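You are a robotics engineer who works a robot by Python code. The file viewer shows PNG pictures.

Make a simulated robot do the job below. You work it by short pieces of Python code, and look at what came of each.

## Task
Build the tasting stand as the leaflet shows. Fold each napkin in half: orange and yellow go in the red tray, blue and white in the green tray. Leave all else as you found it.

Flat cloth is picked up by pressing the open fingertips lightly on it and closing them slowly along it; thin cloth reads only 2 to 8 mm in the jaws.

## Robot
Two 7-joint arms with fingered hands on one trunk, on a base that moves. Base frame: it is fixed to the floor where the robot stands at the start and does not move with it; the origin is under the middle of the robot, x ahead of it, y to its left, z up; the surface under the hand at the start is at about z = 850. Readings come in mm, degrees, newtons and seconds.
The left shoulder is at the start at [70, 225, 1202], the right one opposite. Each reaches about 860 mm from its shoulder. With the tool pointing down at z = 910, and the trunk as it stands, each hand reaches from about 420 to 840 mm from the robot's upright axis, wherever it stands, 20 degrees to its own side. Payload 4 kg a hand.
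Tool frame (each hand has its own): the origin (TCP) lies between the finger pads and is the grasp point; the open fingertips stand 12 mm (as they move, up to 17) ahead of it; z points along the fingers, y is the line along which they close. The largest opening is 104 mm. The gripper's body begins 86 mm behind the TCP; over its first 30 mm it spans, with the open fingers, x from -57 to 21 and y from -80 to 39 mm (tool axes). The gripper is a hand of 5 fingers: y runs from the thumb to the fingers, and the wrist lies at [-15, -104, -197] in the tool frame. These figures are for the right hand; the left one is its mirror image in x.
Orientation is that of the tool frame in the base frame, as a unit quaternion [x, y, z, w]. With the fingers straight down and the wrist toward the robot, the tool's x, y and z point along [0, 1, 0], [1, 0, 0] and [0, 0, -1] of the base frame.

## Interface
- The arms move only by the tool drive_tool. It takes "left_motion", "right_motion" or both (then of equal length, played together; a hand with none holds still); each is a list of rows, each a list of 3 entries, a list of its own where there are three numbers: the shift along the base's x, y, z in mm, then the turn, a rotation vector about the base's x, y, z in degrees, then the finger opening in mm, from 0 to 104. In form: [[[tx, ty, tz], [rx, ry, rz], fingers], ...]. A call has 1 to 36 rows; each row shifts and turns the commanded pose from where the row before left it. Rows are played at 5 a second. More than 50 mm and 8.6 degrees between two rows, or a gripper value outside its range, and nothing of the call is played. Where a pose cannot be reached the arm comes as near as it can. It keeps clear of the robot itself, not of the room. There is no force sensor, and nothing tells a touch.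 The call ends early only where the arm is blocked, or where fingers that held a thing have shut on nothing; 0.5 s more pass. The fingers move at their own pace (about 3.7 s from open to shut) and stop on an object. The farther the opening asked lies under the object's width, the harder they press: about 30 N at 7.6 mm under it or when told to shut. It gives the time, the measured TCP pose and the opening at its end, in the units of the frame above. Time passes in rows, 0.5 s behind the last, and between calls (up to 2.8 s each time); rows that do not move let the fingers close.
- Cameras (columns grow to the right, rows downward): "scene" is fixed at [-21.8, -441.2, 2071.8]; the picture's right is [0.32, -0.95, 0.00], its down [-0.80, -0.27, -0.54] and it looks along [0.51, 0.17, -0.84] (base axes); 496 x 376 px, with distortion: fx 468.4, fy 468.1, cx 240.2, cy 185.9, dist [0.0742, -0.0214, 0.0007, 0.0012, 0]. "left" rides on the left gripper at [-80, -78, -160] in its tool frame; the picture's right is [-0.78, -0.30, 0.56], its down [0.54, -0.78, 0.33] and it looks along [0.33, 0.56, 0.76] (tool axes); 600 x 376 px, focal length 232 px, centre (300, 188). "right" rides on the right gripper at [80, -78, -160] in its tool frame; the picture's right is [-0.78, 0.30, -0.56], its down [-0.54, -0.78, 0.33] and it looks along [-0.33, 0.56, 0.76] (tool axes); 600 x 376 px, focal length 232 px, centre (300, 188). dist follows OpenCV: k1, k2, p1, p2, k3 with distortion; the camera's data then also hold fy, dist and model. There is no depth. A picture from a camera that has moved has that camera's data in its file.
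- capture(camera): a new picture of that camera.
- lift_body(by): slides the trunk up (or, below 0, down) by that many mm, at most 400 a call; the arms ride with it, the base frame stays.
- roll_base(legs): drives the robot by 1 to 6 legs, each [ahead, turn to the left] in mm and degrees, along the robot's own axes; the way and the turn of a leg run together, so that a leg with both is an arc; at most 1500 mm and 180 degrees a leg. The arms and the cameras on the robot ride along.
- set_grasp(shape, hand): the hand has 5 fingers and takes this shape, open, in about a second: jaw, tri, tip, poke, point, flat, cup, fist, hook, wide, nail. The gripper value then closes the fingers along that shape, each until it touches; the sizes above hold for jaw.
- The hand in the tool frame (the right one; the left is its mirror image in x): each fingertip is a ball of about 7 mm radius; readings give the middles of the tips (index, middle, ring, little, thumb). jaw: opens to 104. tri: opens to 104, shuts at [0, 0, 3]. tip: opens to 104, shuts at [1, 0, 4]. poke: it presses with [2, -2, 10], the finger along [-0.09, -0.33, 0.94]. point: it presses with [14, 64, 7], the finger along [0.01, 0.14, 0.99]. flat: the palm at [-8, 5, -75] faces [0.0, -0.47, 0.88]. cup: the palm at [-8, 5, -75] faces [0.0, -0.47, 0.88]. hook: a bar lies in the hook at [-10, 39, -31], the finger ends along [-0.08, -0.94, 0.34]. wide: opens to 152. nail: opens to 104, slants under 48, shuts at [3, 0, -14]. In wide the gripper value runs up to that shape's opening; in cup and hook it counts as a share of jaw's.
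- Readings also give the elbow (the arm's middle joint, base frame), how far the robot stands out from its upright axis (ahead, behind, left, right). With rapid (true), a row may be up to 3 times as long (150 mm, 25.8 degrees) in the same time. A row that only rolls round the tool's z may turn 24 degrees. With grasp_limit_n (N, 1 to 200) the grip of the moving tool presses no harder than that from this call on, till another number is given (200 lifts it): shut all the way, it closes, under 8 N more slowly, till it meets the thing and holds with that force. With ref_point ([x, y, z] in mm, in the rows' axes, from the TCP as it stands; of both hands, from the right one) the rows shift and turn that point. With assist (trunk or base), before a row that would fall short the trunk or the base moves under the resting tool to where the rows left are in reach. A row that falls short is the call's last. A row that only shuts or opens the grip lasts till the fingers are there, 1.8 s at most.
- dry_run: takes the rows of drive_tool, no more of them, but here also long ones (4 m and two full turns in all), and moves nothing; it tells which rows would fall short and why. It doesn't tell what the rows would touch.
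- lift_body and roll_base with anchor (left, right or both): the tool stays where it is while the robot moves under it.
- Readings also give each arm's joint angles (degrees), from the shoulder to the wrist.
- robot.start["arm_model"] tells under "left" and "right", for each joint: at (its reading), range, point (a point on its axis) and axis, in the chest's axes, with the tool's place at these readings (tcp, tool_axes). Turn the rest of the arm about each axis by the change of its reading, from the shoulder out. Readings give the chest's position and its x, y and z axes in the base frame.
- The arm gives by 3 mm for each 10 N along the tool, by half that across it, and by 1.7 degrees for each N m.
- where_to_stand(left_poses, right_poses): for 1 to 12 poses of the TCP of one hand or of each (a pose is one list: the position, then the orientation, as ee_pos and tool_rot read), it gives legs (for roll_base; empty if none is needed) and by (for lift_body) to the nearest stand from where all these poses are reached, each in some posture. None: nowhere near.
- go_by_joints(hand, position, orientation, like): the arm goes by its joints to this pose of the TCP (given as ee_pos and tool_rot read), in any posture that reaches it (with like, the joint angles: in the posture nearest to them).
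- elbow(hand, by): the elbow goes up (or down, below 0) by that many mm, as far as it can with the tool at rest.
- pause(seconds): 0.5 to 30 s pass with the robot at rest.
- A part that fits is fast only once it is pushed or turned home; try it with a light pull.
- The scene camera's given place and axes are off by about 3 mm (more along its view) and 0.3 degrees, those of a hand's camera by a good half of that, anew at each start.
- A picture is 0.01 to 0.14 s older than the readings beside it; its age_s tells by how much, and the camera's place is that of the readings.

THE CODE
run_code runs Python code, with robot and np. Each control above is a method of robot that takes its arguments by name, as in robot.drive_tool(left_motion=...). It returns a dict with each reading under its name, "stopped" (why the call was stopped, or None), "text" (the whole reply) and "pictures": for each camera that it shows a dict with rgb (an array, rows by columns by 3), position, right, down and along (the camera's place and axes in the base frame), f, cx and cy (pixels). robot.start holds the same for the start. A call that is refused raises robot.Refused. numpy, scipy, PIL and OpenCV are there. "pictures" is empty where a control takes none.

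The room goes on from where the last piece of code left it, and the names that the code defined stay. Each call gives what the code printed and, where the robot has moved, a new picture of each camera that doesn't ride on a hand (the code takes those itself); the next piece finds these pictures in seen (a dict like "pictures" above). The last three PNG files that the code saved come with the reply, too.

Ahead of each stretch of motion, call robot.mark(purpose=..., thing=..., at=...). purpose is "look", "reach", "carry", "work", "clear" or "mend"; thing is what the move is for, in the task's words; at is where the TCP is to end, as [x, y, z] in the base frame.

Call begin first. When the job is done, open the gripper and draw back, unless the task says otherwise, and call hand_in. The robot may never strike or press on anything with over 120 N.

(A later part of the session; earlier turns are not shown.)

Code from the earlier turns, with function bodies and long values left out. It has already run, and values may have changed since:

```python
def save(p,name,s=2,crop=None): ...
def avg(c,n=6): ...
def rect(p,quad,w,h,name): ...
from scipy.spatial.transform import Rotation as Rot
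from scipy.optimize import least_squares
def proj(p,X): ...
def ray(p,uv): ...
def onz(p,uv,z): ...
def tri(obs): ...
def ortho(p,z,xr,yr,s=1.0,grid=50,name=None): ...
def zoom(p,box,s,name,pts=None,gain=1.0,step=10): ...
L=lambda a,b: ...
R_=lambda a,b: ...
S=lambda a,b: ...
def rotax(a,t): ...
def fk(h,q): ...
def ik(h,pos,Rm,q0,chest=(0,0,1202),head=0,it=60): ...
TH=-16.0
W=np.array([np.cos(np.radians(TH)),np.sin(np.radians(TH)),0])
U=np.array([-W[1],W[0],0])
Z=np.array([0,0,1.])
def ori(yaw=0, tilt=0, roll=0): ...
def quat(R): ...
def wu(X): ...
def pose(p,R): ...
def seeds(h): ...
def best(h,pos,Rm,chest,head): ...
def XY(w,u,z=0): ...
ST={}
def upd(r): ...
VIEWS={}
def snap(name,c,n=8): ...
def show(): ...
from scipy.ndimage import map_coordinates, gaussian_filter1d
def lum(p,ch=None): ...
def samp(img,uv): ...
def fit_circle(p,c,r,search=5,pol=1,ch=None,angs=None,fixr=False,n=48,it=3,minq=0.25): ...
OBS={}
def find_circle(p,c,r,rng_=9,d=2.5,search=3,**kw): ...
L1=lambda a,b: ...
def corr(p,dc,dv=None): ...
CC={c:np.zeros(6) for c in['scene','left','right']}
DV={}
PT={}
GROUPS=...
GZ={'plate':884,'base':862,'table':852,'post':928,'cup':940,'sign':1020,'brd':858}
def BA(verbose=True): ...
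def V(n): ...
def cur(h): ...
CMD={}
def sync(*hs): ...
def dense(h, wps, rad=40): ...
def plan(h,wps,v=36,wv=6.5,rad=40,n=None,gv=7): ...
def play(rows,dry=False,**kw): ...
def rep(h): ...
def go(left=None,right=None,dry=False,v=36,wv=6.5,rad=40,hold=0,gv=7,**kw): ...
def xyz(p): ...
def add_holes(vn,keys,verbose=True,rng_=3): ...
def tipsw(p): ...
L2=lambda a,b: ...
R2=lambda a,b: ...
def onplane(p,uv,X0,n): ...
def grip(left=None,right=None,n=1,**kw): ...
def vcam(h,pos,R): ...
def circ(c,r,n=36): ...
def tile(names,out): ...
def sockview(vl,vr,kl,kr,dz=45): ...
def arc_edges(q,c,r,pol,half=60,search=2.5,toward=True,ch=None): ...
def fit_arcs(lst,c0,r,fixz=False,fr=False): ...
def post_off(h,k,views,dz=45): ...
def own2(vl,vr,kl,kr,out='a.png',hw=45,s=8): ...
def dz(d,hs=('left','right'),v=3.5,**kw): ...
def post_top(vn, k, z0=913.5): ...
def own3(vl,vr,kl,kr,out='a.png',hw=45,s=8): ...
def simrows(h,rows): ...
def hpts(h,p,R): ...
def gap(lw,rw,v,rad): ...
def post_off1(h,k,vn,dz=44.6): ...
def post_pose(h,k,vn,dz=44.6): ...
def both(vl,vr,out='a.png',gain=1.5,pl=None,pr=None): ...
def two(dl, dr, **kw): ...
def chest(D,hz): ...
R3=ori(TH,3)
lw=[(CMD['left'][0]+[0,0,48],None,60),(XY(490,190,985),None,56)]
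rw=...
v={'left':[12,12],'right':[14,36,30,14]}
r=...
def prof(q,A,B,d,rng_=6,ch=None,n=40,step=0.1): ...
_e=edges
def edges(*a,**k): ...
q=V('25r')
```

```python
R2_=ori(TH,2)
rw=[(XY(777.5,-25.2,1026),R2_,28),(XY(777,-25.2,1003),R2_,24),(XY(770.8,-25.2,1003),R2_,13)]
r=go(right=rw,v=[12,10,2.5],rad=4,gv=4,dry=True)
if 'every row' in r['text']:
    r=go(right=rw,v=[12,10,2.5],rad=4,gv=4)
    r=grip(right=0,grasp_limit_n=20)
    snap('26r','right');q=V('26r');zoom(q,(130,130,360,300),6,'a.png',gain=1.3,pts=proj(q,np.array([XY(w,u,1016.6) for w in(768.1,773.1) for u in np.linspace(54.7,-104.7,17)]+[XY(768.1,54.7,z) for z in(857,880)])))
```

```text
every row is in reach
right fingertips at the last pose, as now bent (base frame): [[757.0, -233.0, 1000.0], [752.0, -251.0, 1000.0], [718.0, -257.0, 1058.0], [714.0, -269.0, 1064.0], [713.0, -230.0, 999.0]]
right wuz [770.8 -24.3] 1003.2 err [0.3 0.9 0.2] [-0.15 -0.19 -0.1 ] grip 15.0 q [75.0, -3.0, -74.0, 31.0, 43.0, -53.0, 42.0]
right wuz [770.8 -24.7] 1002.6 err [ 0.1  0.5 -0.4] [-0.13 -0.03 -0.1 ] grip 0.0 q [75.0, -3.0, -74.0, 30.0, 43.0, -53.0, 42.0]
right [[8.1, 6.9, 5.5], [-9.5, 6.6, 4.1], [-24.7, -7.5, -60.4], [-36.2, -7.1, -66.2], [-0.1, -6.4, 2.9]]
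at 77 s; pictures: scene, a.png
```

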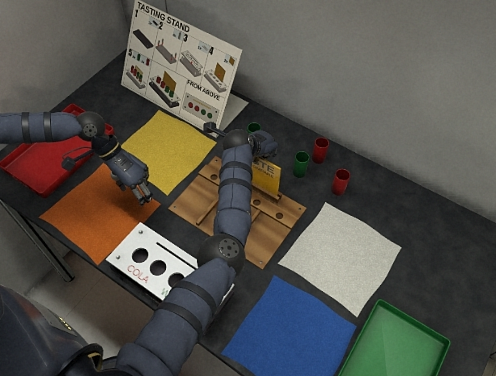

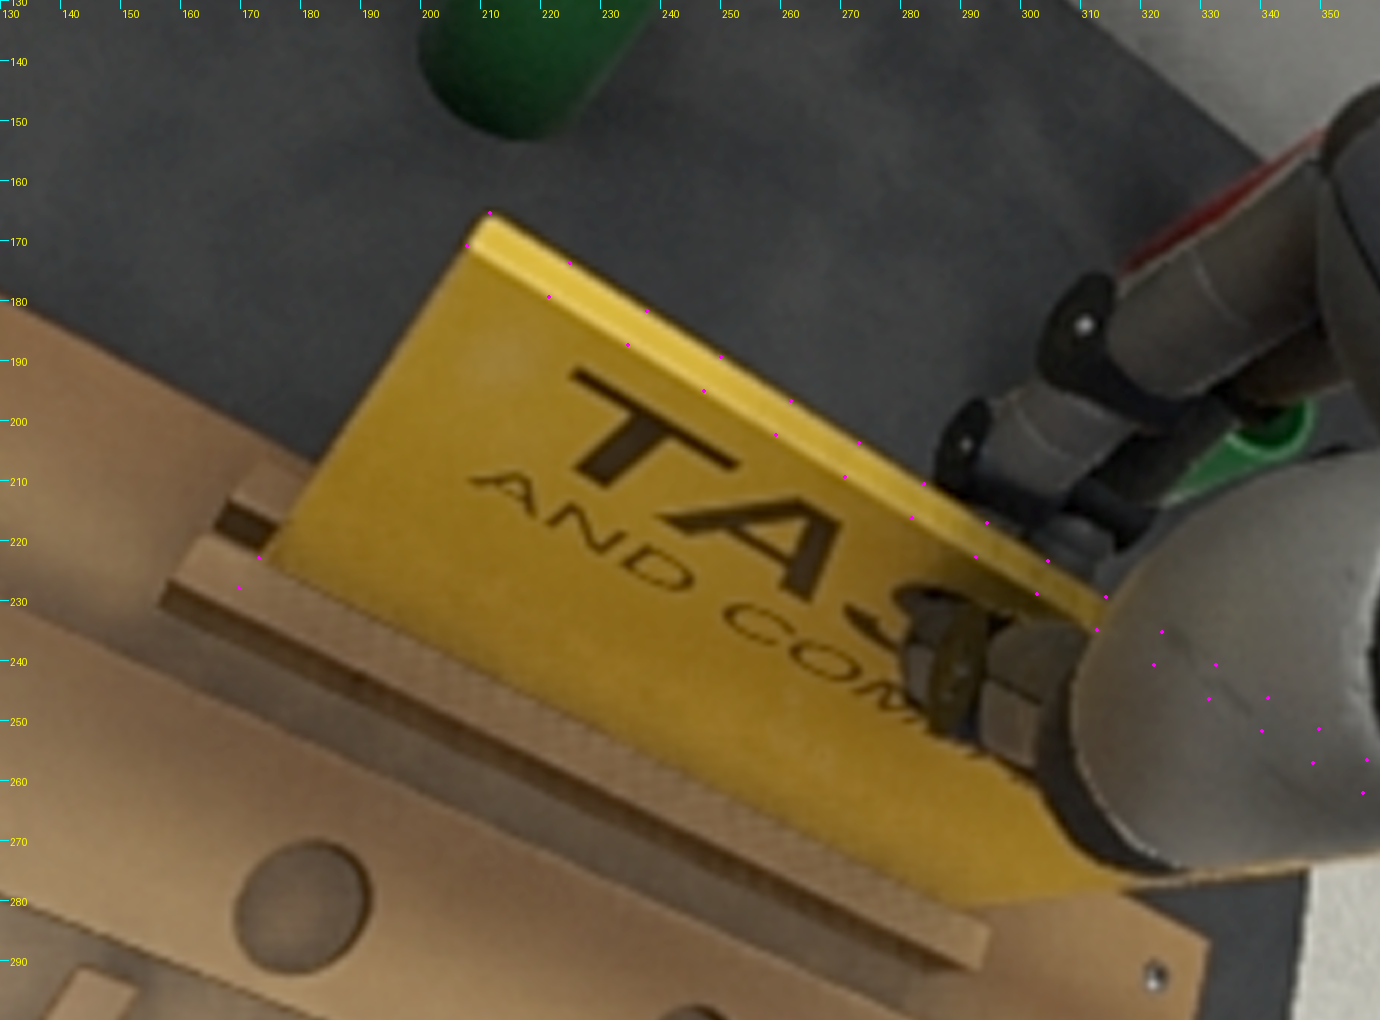

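```python
rw=[(CMD['right'][0]+[0,0,32],),(XY(740,-24,1088),),(XY(440,-10.6,1088),),(XY(433,-10.6,1074),)]
r=go(right=rw,v=[10,20,26,8],rad=25,dry=True)
if 'every row' in r['text']:
    robot.mark(purpose='carry',thing='sign',at=xyz(XY(433,-10.6,1020)))
    r=go(right=rw,v=[10,20,26,8],rad=25)
    snap('27l','left',16);snap('27r','right',16);save(VIEWS['27l'],'l.png',2.5);save(VIEWS['27r'],'r.png',2.5);print(ST['right_fingertips'])
```

```text
every row is in reach
right fingertips at the last pose, as now bent (base frame): [[422.0, -124.0, 1069.0], [418.0, -140.0, 1070.0], [398.0, -150.0, 1134.0], [394.0, -161.0, 1140.0], [407.0, -127.0, 1071.0]]
right wuz [432.8 -10. ] 1073.9 err [-0.   0.6 -0.1] [-0.27  0.16 -0.11] grip 0.0 q [73.0, 21.0, -83.0, 126.0, 37.0, -106.0, 94.0]
[[10.6, 6.4, 4.4], [-7.6, 7.0, 3.4], [-25.9, -3.8, -66.2], [-37.3, -5.9, -69.9], [-0.1, -6.4, 2.9]]
at 82 s; pictures: scene, l.png, r.png
```

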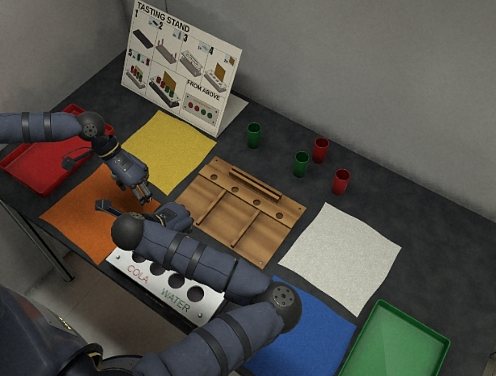

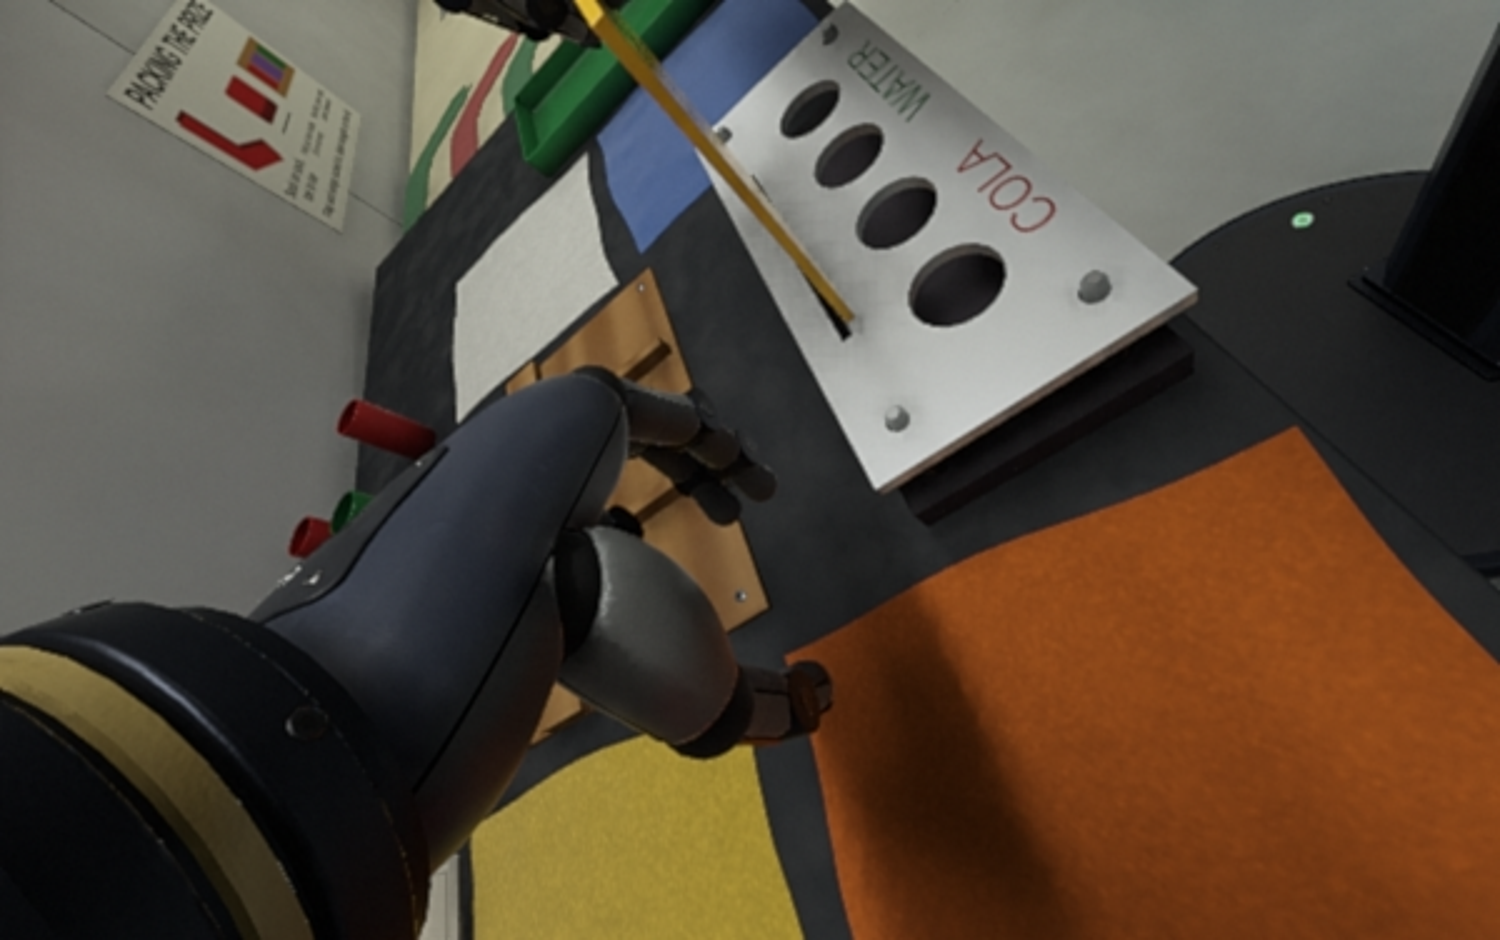

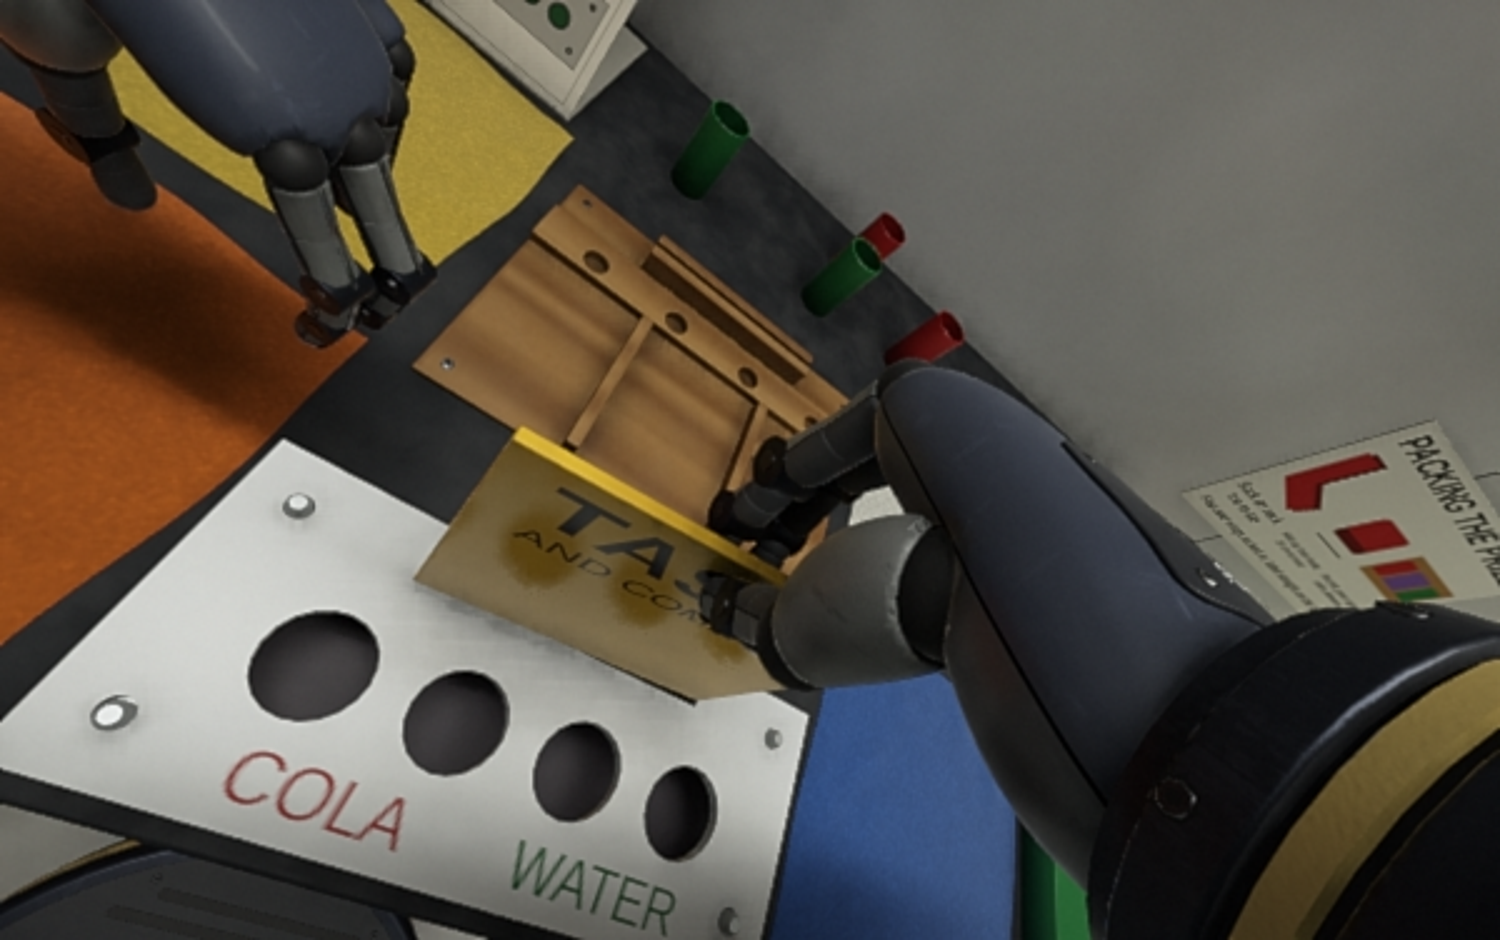

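```python
GROUPS['plate2']=['J0','J1','J2','J3'];GZ['plate2']=920
for i in range(4):
    c=PT['H%d'%i]+XY(-243.5,14.3); c[2]=920; PT['J%d'%i]=c
    for vn in['25l','27l','27r']:
        f=fit_circle(V(vn),c,21.6,3,minq=0.1); OBS[(vn,'J%d'%i)]=f['uv']; print(vn,i,wu(f['c']),round(f['r'],2),round(f['rms'],2))
for vn in['27l','27r']:
    for k in['scL']:
        pass
BA(False); print({g:round(GZ[g],1) for g in GZ},[wu(PT['J%d'%i]) for i in range(4)],DV['27l'].round(2),DV['27r'].round(2))
def fit_box(views,c,Rm,dims,edgesets,it=3,search=3.0):
    # edgesets: per view list of (A,B) in box half-size units, and a sign of the gradient is not used
    x=np.zeros(6)
    def P_(x,A): return c+x[:3]+(Rot.from_rotvec(np.radians(x[3:])).as_matrix()@Rm@(np.array(A)*dims/2))
    for k in range(it):
        M=[]
        for q,es in zip(views,edgesets):
            for A,B,ch,pol in es:
                img=lum(q,ch)
                for t in np.linspace(0,1,12):
                    a=np.array(A)+(np.array(B)-np.array(A))*t
                    u=proj(q,P_(x,a)); d=proj(q,P_(x,B))-proj(q,P_(x,A)); n=np.array([-d[1],d[0]])/np.linalg.norm(d)
                    s=np.arange(-search,search,0.05); g=gaussian_filter1d(samp(img,u+s[:,None]*n),4,order=1,mode='nearest')
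                    g=np.abs(g) if pol==0 else g*pol
                    j=g.argmax()
                    if 0<j<len(s)-1: M.append((q,a,u+s[j]*n,n))
        f=lambda x:np.array([(proj(q,P_(x,a))-e)@n for q,a,e,n in M])
        r=least_squares(f,x,loss='soft_l1',f_scale=0.2); x=r.x; search=max(1.5,search*0.7)
    print('box rms',np.sqrt(np.mean(r.fun**2)).round(2),np.median(np.abs(r.fun)).round(2),len(M))
    return c+x[:3],Rot.from_rotvec(np.radians(x[3:])).as_matrix()@Rm,M
RT=np.stack([W,U,Z],1)
ql,qr=V('27l'),V('27r')
print(tri([(ql,np.array([853,318])/2.5-.3),(qr,np.array([415,578])/2.5-.3)]),tri([(ql,np.array([603,12])/2.5-.3),(qr,np.array([515,438])/2.5-.3)]))
zoom(ql,(220,0,360,145),7,'a.png',gain=1.3);zoom(qr,(155,160,330,295),7,'b.png',gain=1.3)
```

```text
25l 0 [380.1  82.6] 21.55 0.18
27l 0 [380.1  82.5] 21.62 0.16
27r 0 [379.5  83.3] 21.72 0.13
25l 1 [380.1  20.5] 21.47 0.2
27l 1 [380.2  20.4] 21.51 0.23
27r 1 [379.6  21.4] 21.74 0.16
25l 2 [380.1 -41.7] 21.38 0.21
27l 2 [380.1 -41.8] 21.45 0.26
27r 2 [379.5 -40.5] 21.72 0.14
25l 3 [ 380.1 -104. ] 21.32 0.28
27l 3 [ 380.1 -104. ] 21.29 0.31
27r 3 [ 379.6 -102.5] 21.67 0.25
{'plate': np.float64(880.3), 'base': np.float64(873.7), 'table': np.float64(852.8), 'post': np.float64(925.8), 'cup': np.float64(935.3), 'sign': np.float64(1016.5), 'brd': np.float64(857.1), 'sh': np.float64(909.7), 'hd': np.float64(868.9), 'plate2': np.float64(920.6)} [array([379.9,  83.2]), array([380. ,  21.4]), array([379.9, -40.4]), array([ 379.9, -102.4])] [-0.09  0.06 -0.09  0.02  0.   -0.01] [ 0.21 -0.05  0.18 -0.01 -0.02  0.  ]
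(array([427.8, -49.1, 929.6]), array([-0.02,  0.01, -0.01,  0.01])) (array([ 429.1,  -50.9, 1088.5]), array([-0.58,  0.16, -0.31,  0.45]))
at 82 s; pictures: a.png, b.png
```

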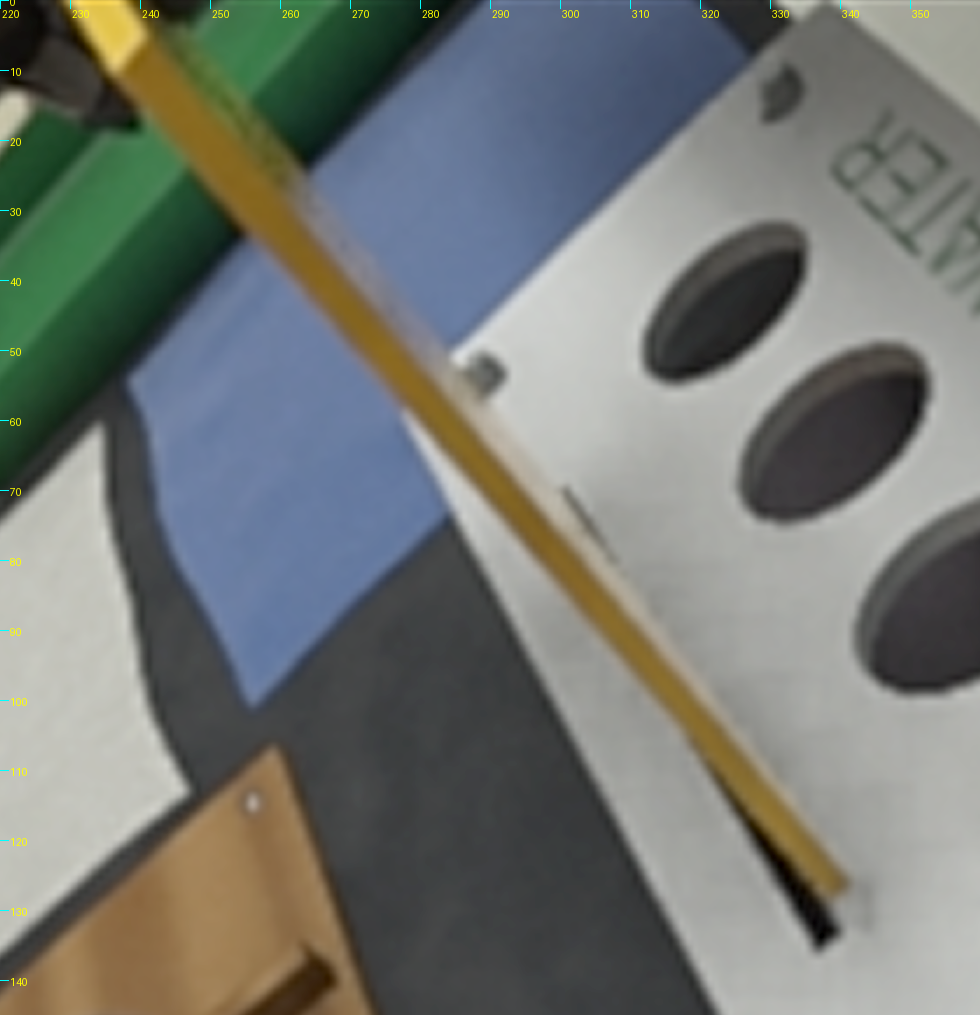

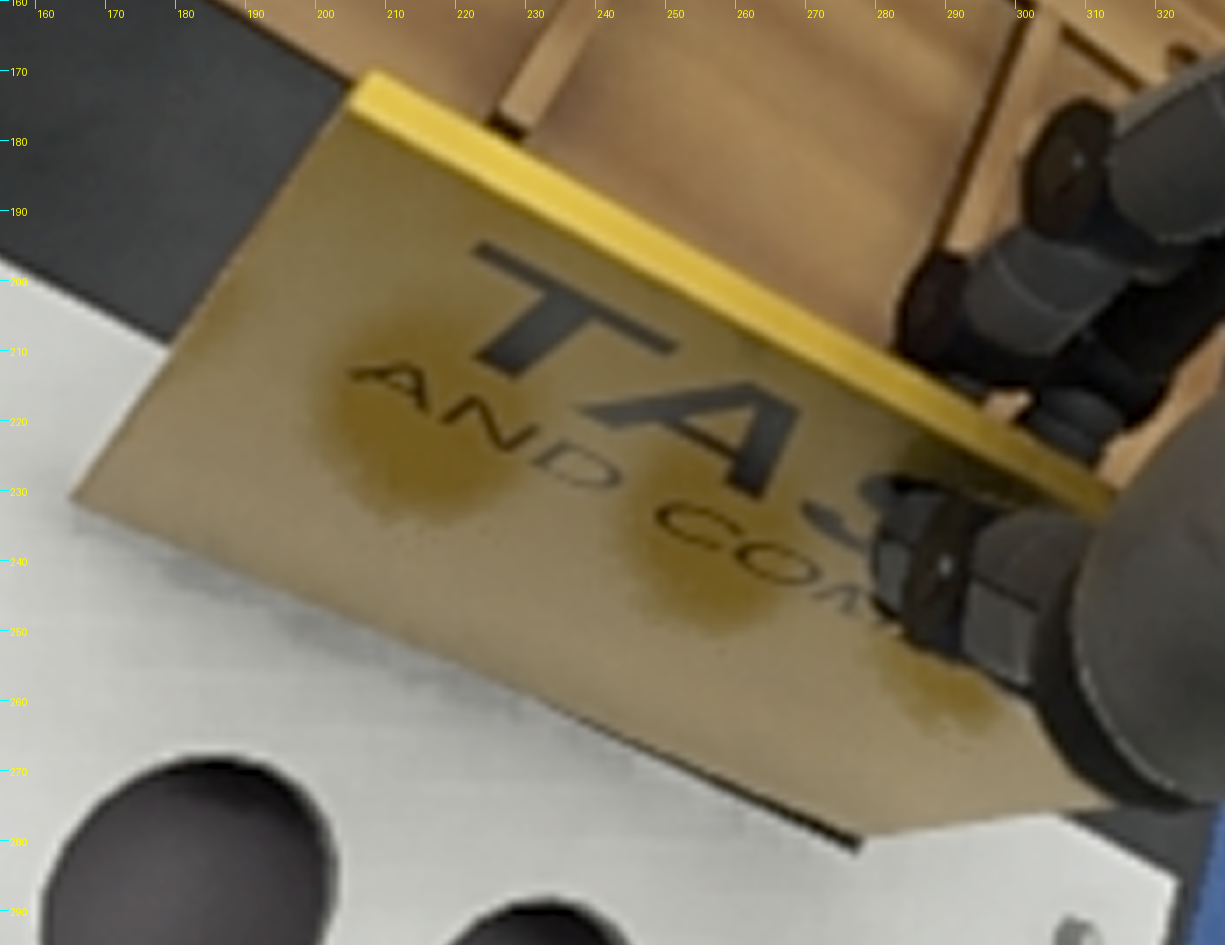

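```python
dims=np.array([5.0,159.8,159.3]); Yc=[.33,.33,.33]; YB=[.5,.5,-1]
ER=[((-1,.95,-1),(-1,0.1,-1),Yc,0),((-1,-.3,-1),(-1,-.95,-1),[1,0,0],0),((-1,1,-.95),(-1,1,-.2),Yc,0),((-1,1,.1),(-1,1,.9),Yc,0),((-1,-1,-.9),(-1,-1,-.3),Yc,0),((-1,.95,1),(-1,.1,1),[.5,.5,0],0),((1,.95,1),(1,.1,1),YB,0)]
EL=[((-1,1,-.95),(-1,1,.3),YB,0),((1,1,-.95),(1,1,.9),YB,0),((-.6,1,-1),(.6,1,-1),YB,0),((-.6,1,1),(.6,1,1),Yc,0)]
def boxpts(c,Rm):
    t=np.linspace(-1,1,15); A=[]
    for s in t: A+=[(-1,s,-1),(-1,s,1),(1,s,1),(-1,1,s),(1,1,s),(-1,-1,s)]
    return c+(np.array(A)*dims/2)@Rm.T
c0=XY(432.3,-10,1009); Rs0=rotax(Z,np.radians(3.4))@RT
cs,Rs,M=fit_box([qr,ql],c0,Rs0,dims,[ER,EL],it=4,search=2.5)
def srep(cs,Rs):
    print('centre',wu(cs),cs[2].round(1),'rot wuz',np.degrees(Rot.from_matrix(RT.T@Rs).as_rotvec()).round(2))
    for s in(1,-1):
        p=cs+Rs@(np.array([0,s,-1])*dims/2); print('  bottom',s,(RT.T@p).round(2))
srep(cs,Rs)
zoom(ql,(220,0,360,145),7,'a.png',gain=1.3,pts=proj(ql,boxpts(cs,Rs)));zoom(qr,(155,160,330,295),7,'b.png',gain=1.3,pts=proj(qr,boxpts(cs,Rs)))
zp=GZ['plate2']
for a,b in[(68,55),(40,20),(-30,-50),(-60,-85)]: print(a,edges(V('25l'),XY(433,a,zp),XY(433,b,zp),W,6))
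print(edges(V('25l'),XY(432,71,zp),XY(434,71,zp),U,4),edges(V('25l'),XY(432,-90,zp),XY(434,-90,zp),U,4))
print(edges(qr,XY(431,-60,zp),XY(431,-85,zp),W,3))
```

```text
box rms 0.45 0.2 132
centre [431.6  -8.7] 1008.4 rot wuz [0.31 0.98 3.15]
  bottom 1 [425.88  71.52 929.2 ]
  bottom -1 [434.66 -88.04 928.26]
68 [(-2.8, -84.1), (2.3, 83.1)]
40 [(-2.7, -79.5), (2.2, 79.2)]
-30 [(-2.5, -67.1), (2.0, 63.7)]
-60 [(-2.6, -62.1), (2.1, 56.2)]
[(-0.6, 61.6)] [(0.3, -29.4)]
[(-0.8, -75.2), (1.7, 50.3)]
at 82 s; pictures: a.png, b.png
```

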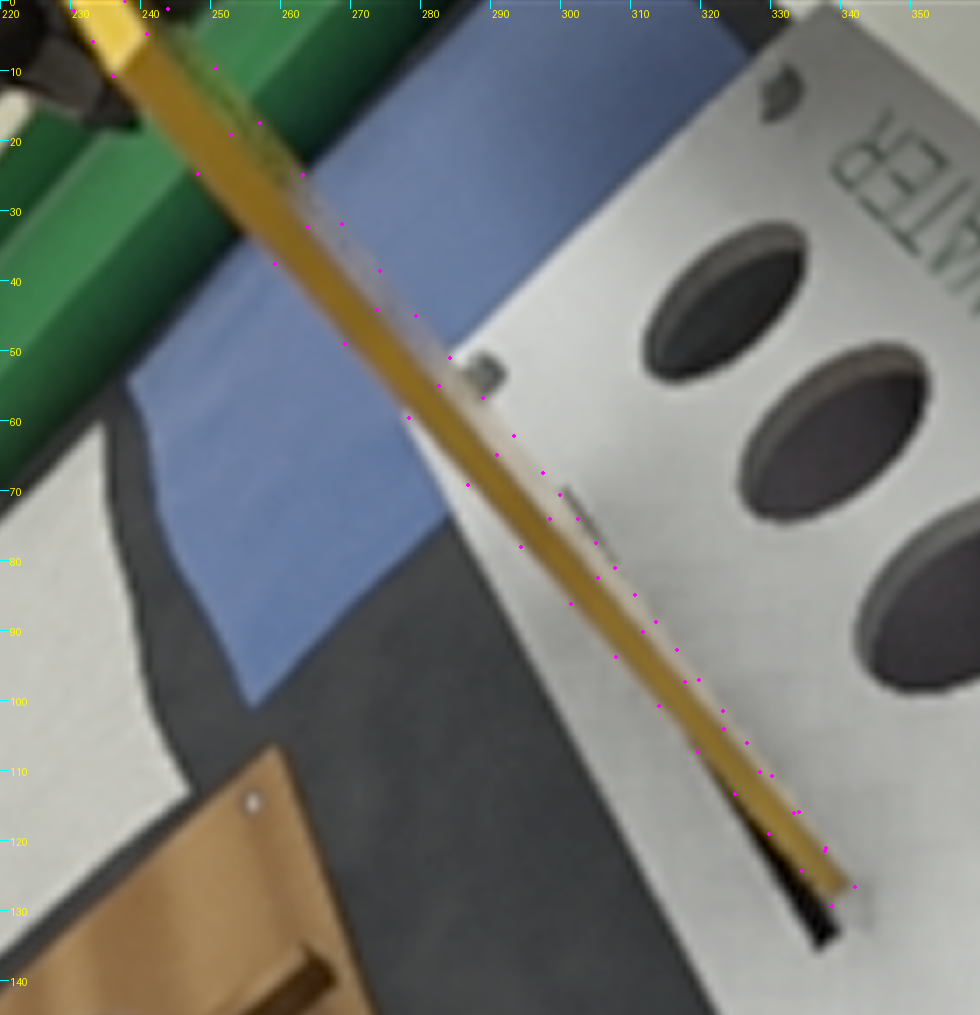

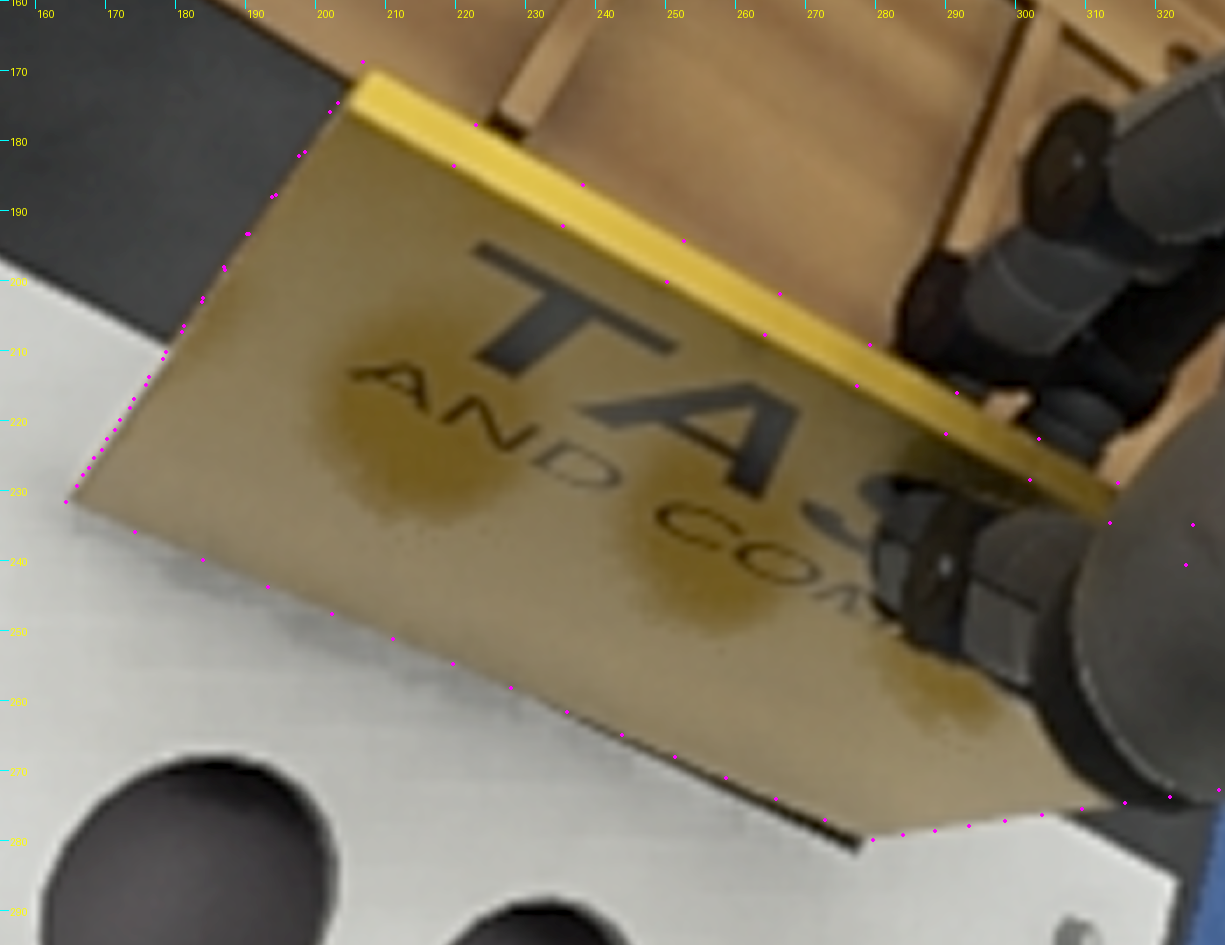

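```python
def rigid(h,pb,target,M):
    p,R=CMD[h]; pm=cur(h)[0]
    return p+(target+M@(pm-pb)-pm), M@R
pb=cs+Rs@np.array([0,0,-dims[2]/2])+XY(0,-0.3)
p1,R1=rigid('right',pb,XY(432.8,-9.6,924),RT@Rs.T)
robot.mark(purpose='work',thing='sign',at=xyz(p1-[0,0,50]))
r=go(right=[(p1,R1)],v=2,wv=1.2)
ql=corr(snap('28l','left',16),CC['left'],DV['27l']); snap('28r','right',16)
def reg(vn,keys,zfix=None):
    # register one view to known plate holes
    p=VIEWS[vn]; q=corr(p,CC[p['cam']]); ob=[]
    for k in keys:
        f=fit_circle(q,PT[k],21.6,3,minq=0.1)
        if f and f['rms']<0.45 and f['n']>40: ob.append((PT[k],f['uv']))
    f=lambda d:np.concatenate([(proj(corr(p,CC[p['cam']],d),X)-uv)/0.1 for X,uv in ob]+[d/np.array([.5,.5,.5,.07,.07,.07])])
    DV[vn]=least_squares(f,np.zeros(6)).x; print('reg',vn,len(ob),DV[vn].round(2)); return V(vn)
JK=GROUPS['plate2']; ql=reg('28l',JK); qr=reg('28r',JK)
dims=np.array([5.0,159.0,159.3])
cs,Rs,M=fit_box([qr,ql],XY(432.8,-9.6,924+79.6),RT,dims,[ER,EL],it=4,search=2.5); srep(cs,Rs)
zoom(ql,(280,60,360,145),11,'a.png',gain=1.3,pts=proj(ql,boxpts(cs,Rs)));zoom(qr,(155,160,330,295),7,'b.png',gain=1.3,pts=proj(qr,boxpts(cs,Rs)))
```

```text
right wuz [433.1 -10.2] 1069.0 err [ 0.3  0.6 -0.3] [-0.55  0.31 -0.18] grip 0.0 q [75.0, 20.0, -87.0, 126.0, 38.0, -107.0, 100.0]
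reg 28l 4 [-0.16  0.07 -0.06  0.02  0.01  0.  ]
reg 28r 4 [ 0.27 -0.03  0.16 -0.01 -0.03 -0.01]
box rms 0.65 0.41 132
centre [434.   -8.6] 999.5 rot wuz [2.18 1.26 1.47]
  bottom 1 [430.18  73.81 922.98]
  bottom -1 [434.17 -85.02 916.89]
at 83 s; pictures: scene, a.png, b.png
```

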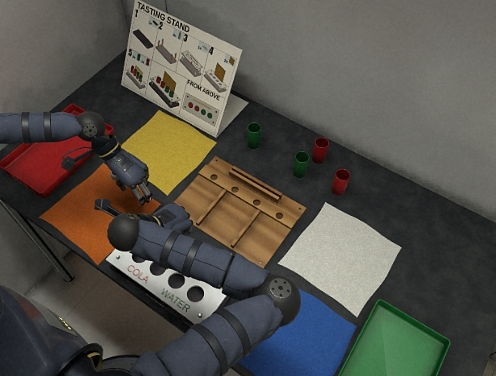

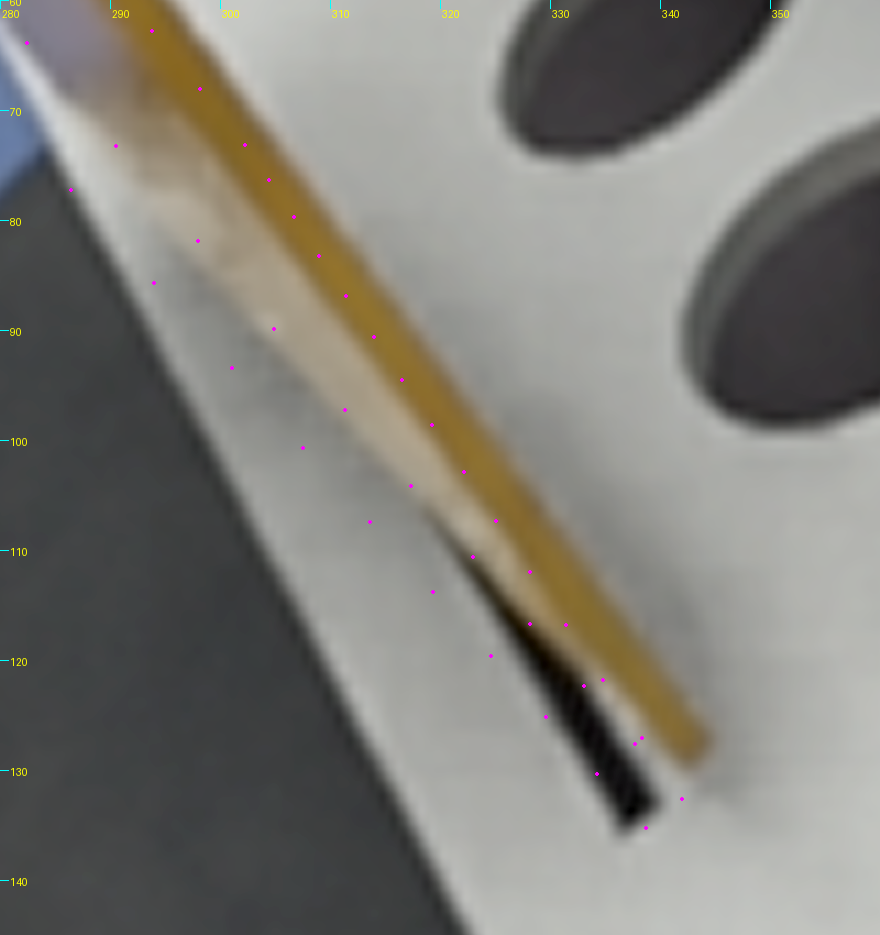

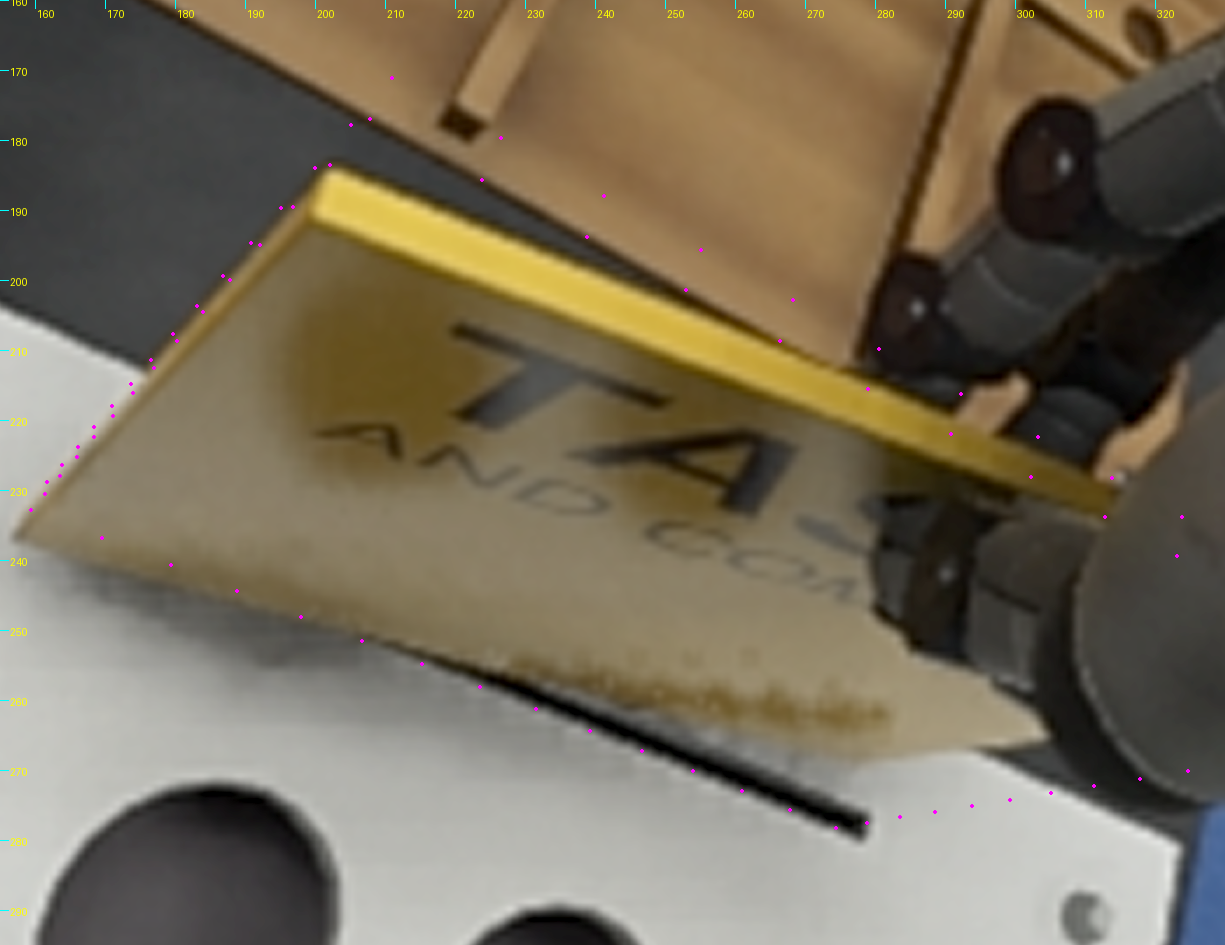

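```python
print(ST['right_fingertips'])
r=robot.capture(camera='right'); print(r['text'])
snap('29l','left',12); snap('29r','right',12); ql=reg('29l',JK); qr=reg('29r',JK)
print(np.abs(VIEWS['29r']['rgb'].astype(float)-VIEWS['28r']['rgb']).max())
A=tri([(ql,np.array([280+713/11,60+741/11])),(qr,np.array([155+12/7,160+541/7]))]);print(A,wu(A[0]))
B=onz(qr,np.array([155+875/7,160+758/7]),924);print(wu(B))
zoom(ql,(200,0,360,145),6,'a.png',gain=1.3);zoom(qr,(150,160,340,295),7,'b.png',gain=1.6)
```

```text
[[12.6, 3.0, 3.5], [-7.6, 8.3, 4.1], [-25.9, -3.8, -66.2], [-37.3, -5.9, -69.9], [-0.1, -7.9, 3.5]]
taken
reg 29l 4 [-0.16  0.07 -0.06  0.02  0.01  0.  ]
reg 29r 4 [ 0.27 -0.02  0.19 -0.01 -0.03 -0.01]
5.0
(array([425.3, -45.2, 927.7]), array([ 0.05, -0.02,  0.02, -0.04])) [421.3  73.8]
[445.3 -85.7]
at 83 s; pictures: a.png, b.png
```

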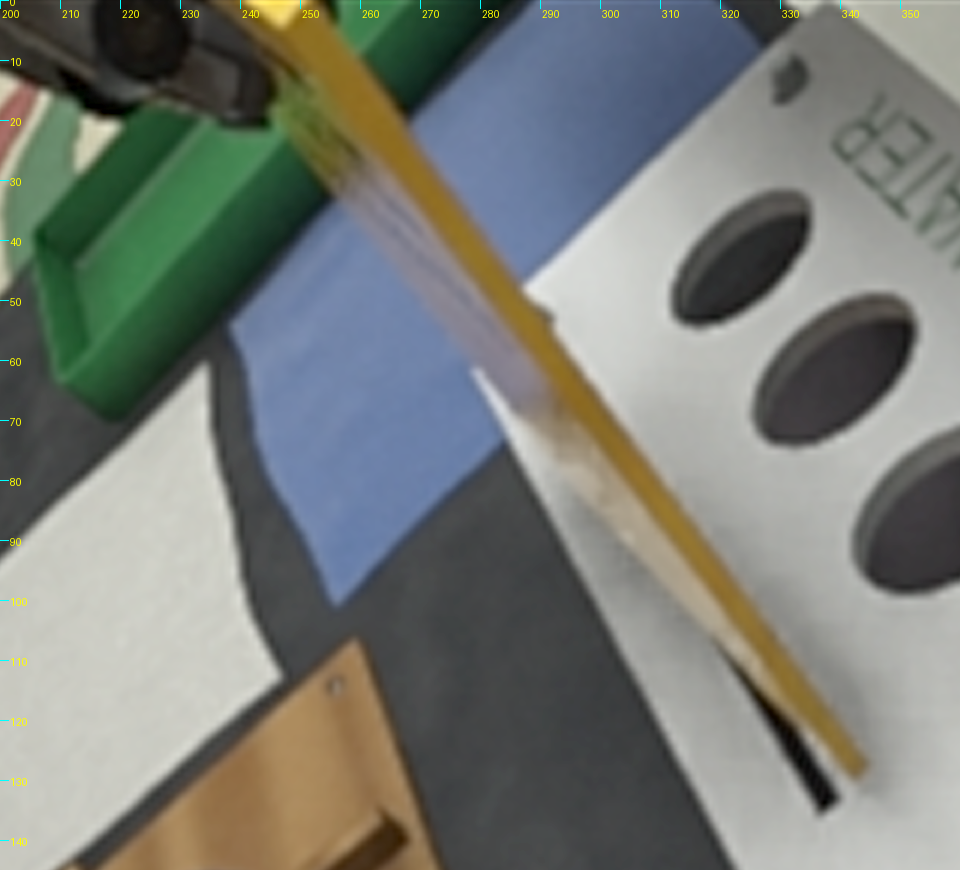

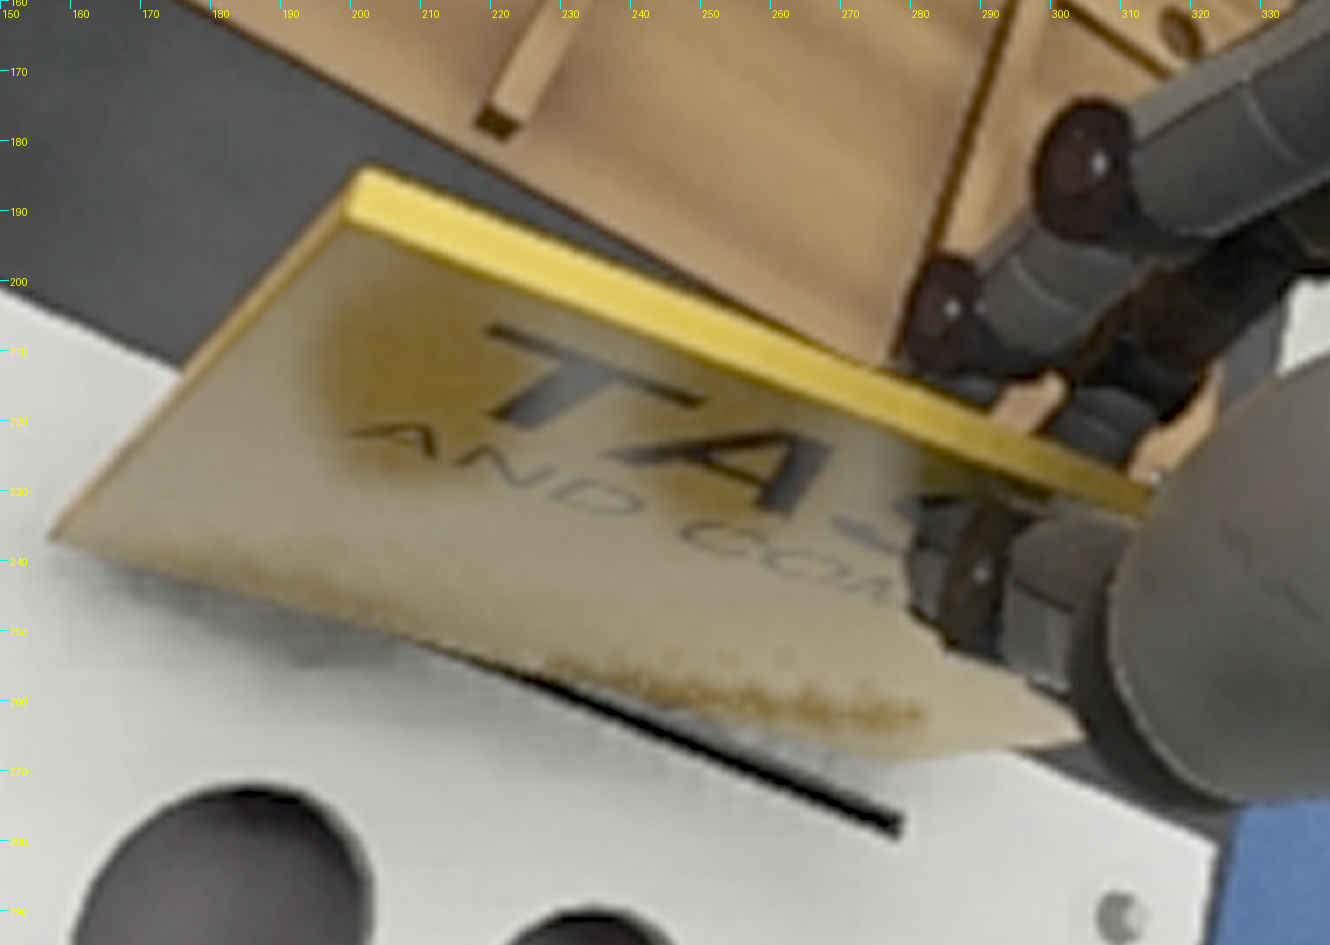

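```python
ER2=[((-1,.95,-1),(-1,0.3,-1),YB,0),((-1,-.5,-1),(-1,-.95,-1),YB,0),((1,1,-.9),(1,1,-.2),Yc,0),((1,1,.2),(1,1,.9),Yc,0),((-1,-1,-.95),(-1,-1,-.5),Yc,0),((-1,.95,1),(-1,.1,1),[.5,.5,0],0),((1,.95,1),(1,.4,1),YB,0)]
EL2=[((-1,1,-.95),(-1,1,.8),YB,0),((1,1,-.95),(1,1,.3),YB,0),((-.6,1,-1),(.6,1,-1),YB,0),((-.6,1,1),(.6,1,1),Yc,0)]
def init_box(obs):
    f=lambda x:np.concatenate([proj(q,x[:3]+Rot.from_rotvec(np.radians(x[3:])).as_matrix()@RT@(np.array(a)*dims/2))-uv for q,a,uv in obs])
    r=least_squares(f,np.r_[XY(433,-10,1003),0,0,0]); print('init',r.fun.round(1)); return r.x[:3],Rot.from_rotvec(np.radians(r.x[3:])).as_matrix()@RT
zr=lambda a,b:np.array([150+a/7,160+b/7])
c0,Rs0=init_box([(ql,(-1,1,-1),np.array([280+713/11,60+741/11])),(ql,(1,1,-1),np.array([280+692/11,60+770/11])),(ql,(1,1,1),np.array([200+284/6,31/6])),(qr,(-1,1,-1),zr(50,541)),(qr,(-1,1,1),zr(348,218)),(qr,(1,1,1),zr(367,163)),(qr,(-1,-1,-1),zr(900,761))])
srep(c0,Rs0)
cs,Rs,M=fit_box([qr,ql],c0,Rs0,dims,[ER2,EL2],it=3,search=1.8); srep(cs,Rs)
zoom(ql,(230,0,360,145),7,'a.png',gain=1.3,pts=proj(ql,boxpts(cs,Rs)));zoom(qr,(150,160,330,295),7,'b.png',gain=1.3,pts=proj(qr,boxpts(cs,Rs)))
```

```text
init [ 0.5  0.2 -0.9  0.4 -0.8  0.   0.2  0.8 -0.2 -0.2 -0.2  0.6 -0.3 -0.1]
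centre [434.1  -7.9] 1003.3 rot wuz [ 1.64 -1.01  8.49]
  bottom 1 [423.59  73.09 925.87]
  bottom -1 [447.11 -84.1  921.55]
box rms 0.32 0.15 132
centre [433.6  -7.7] 1003.6 rot wuz [ 1.53 -1.27  7.95]
  bottom 1 [424.19  73.2  926.01]
  bottom -1 [446.23 -84.21 922.02]
at 83 s; pictures: a.png, b.png
```

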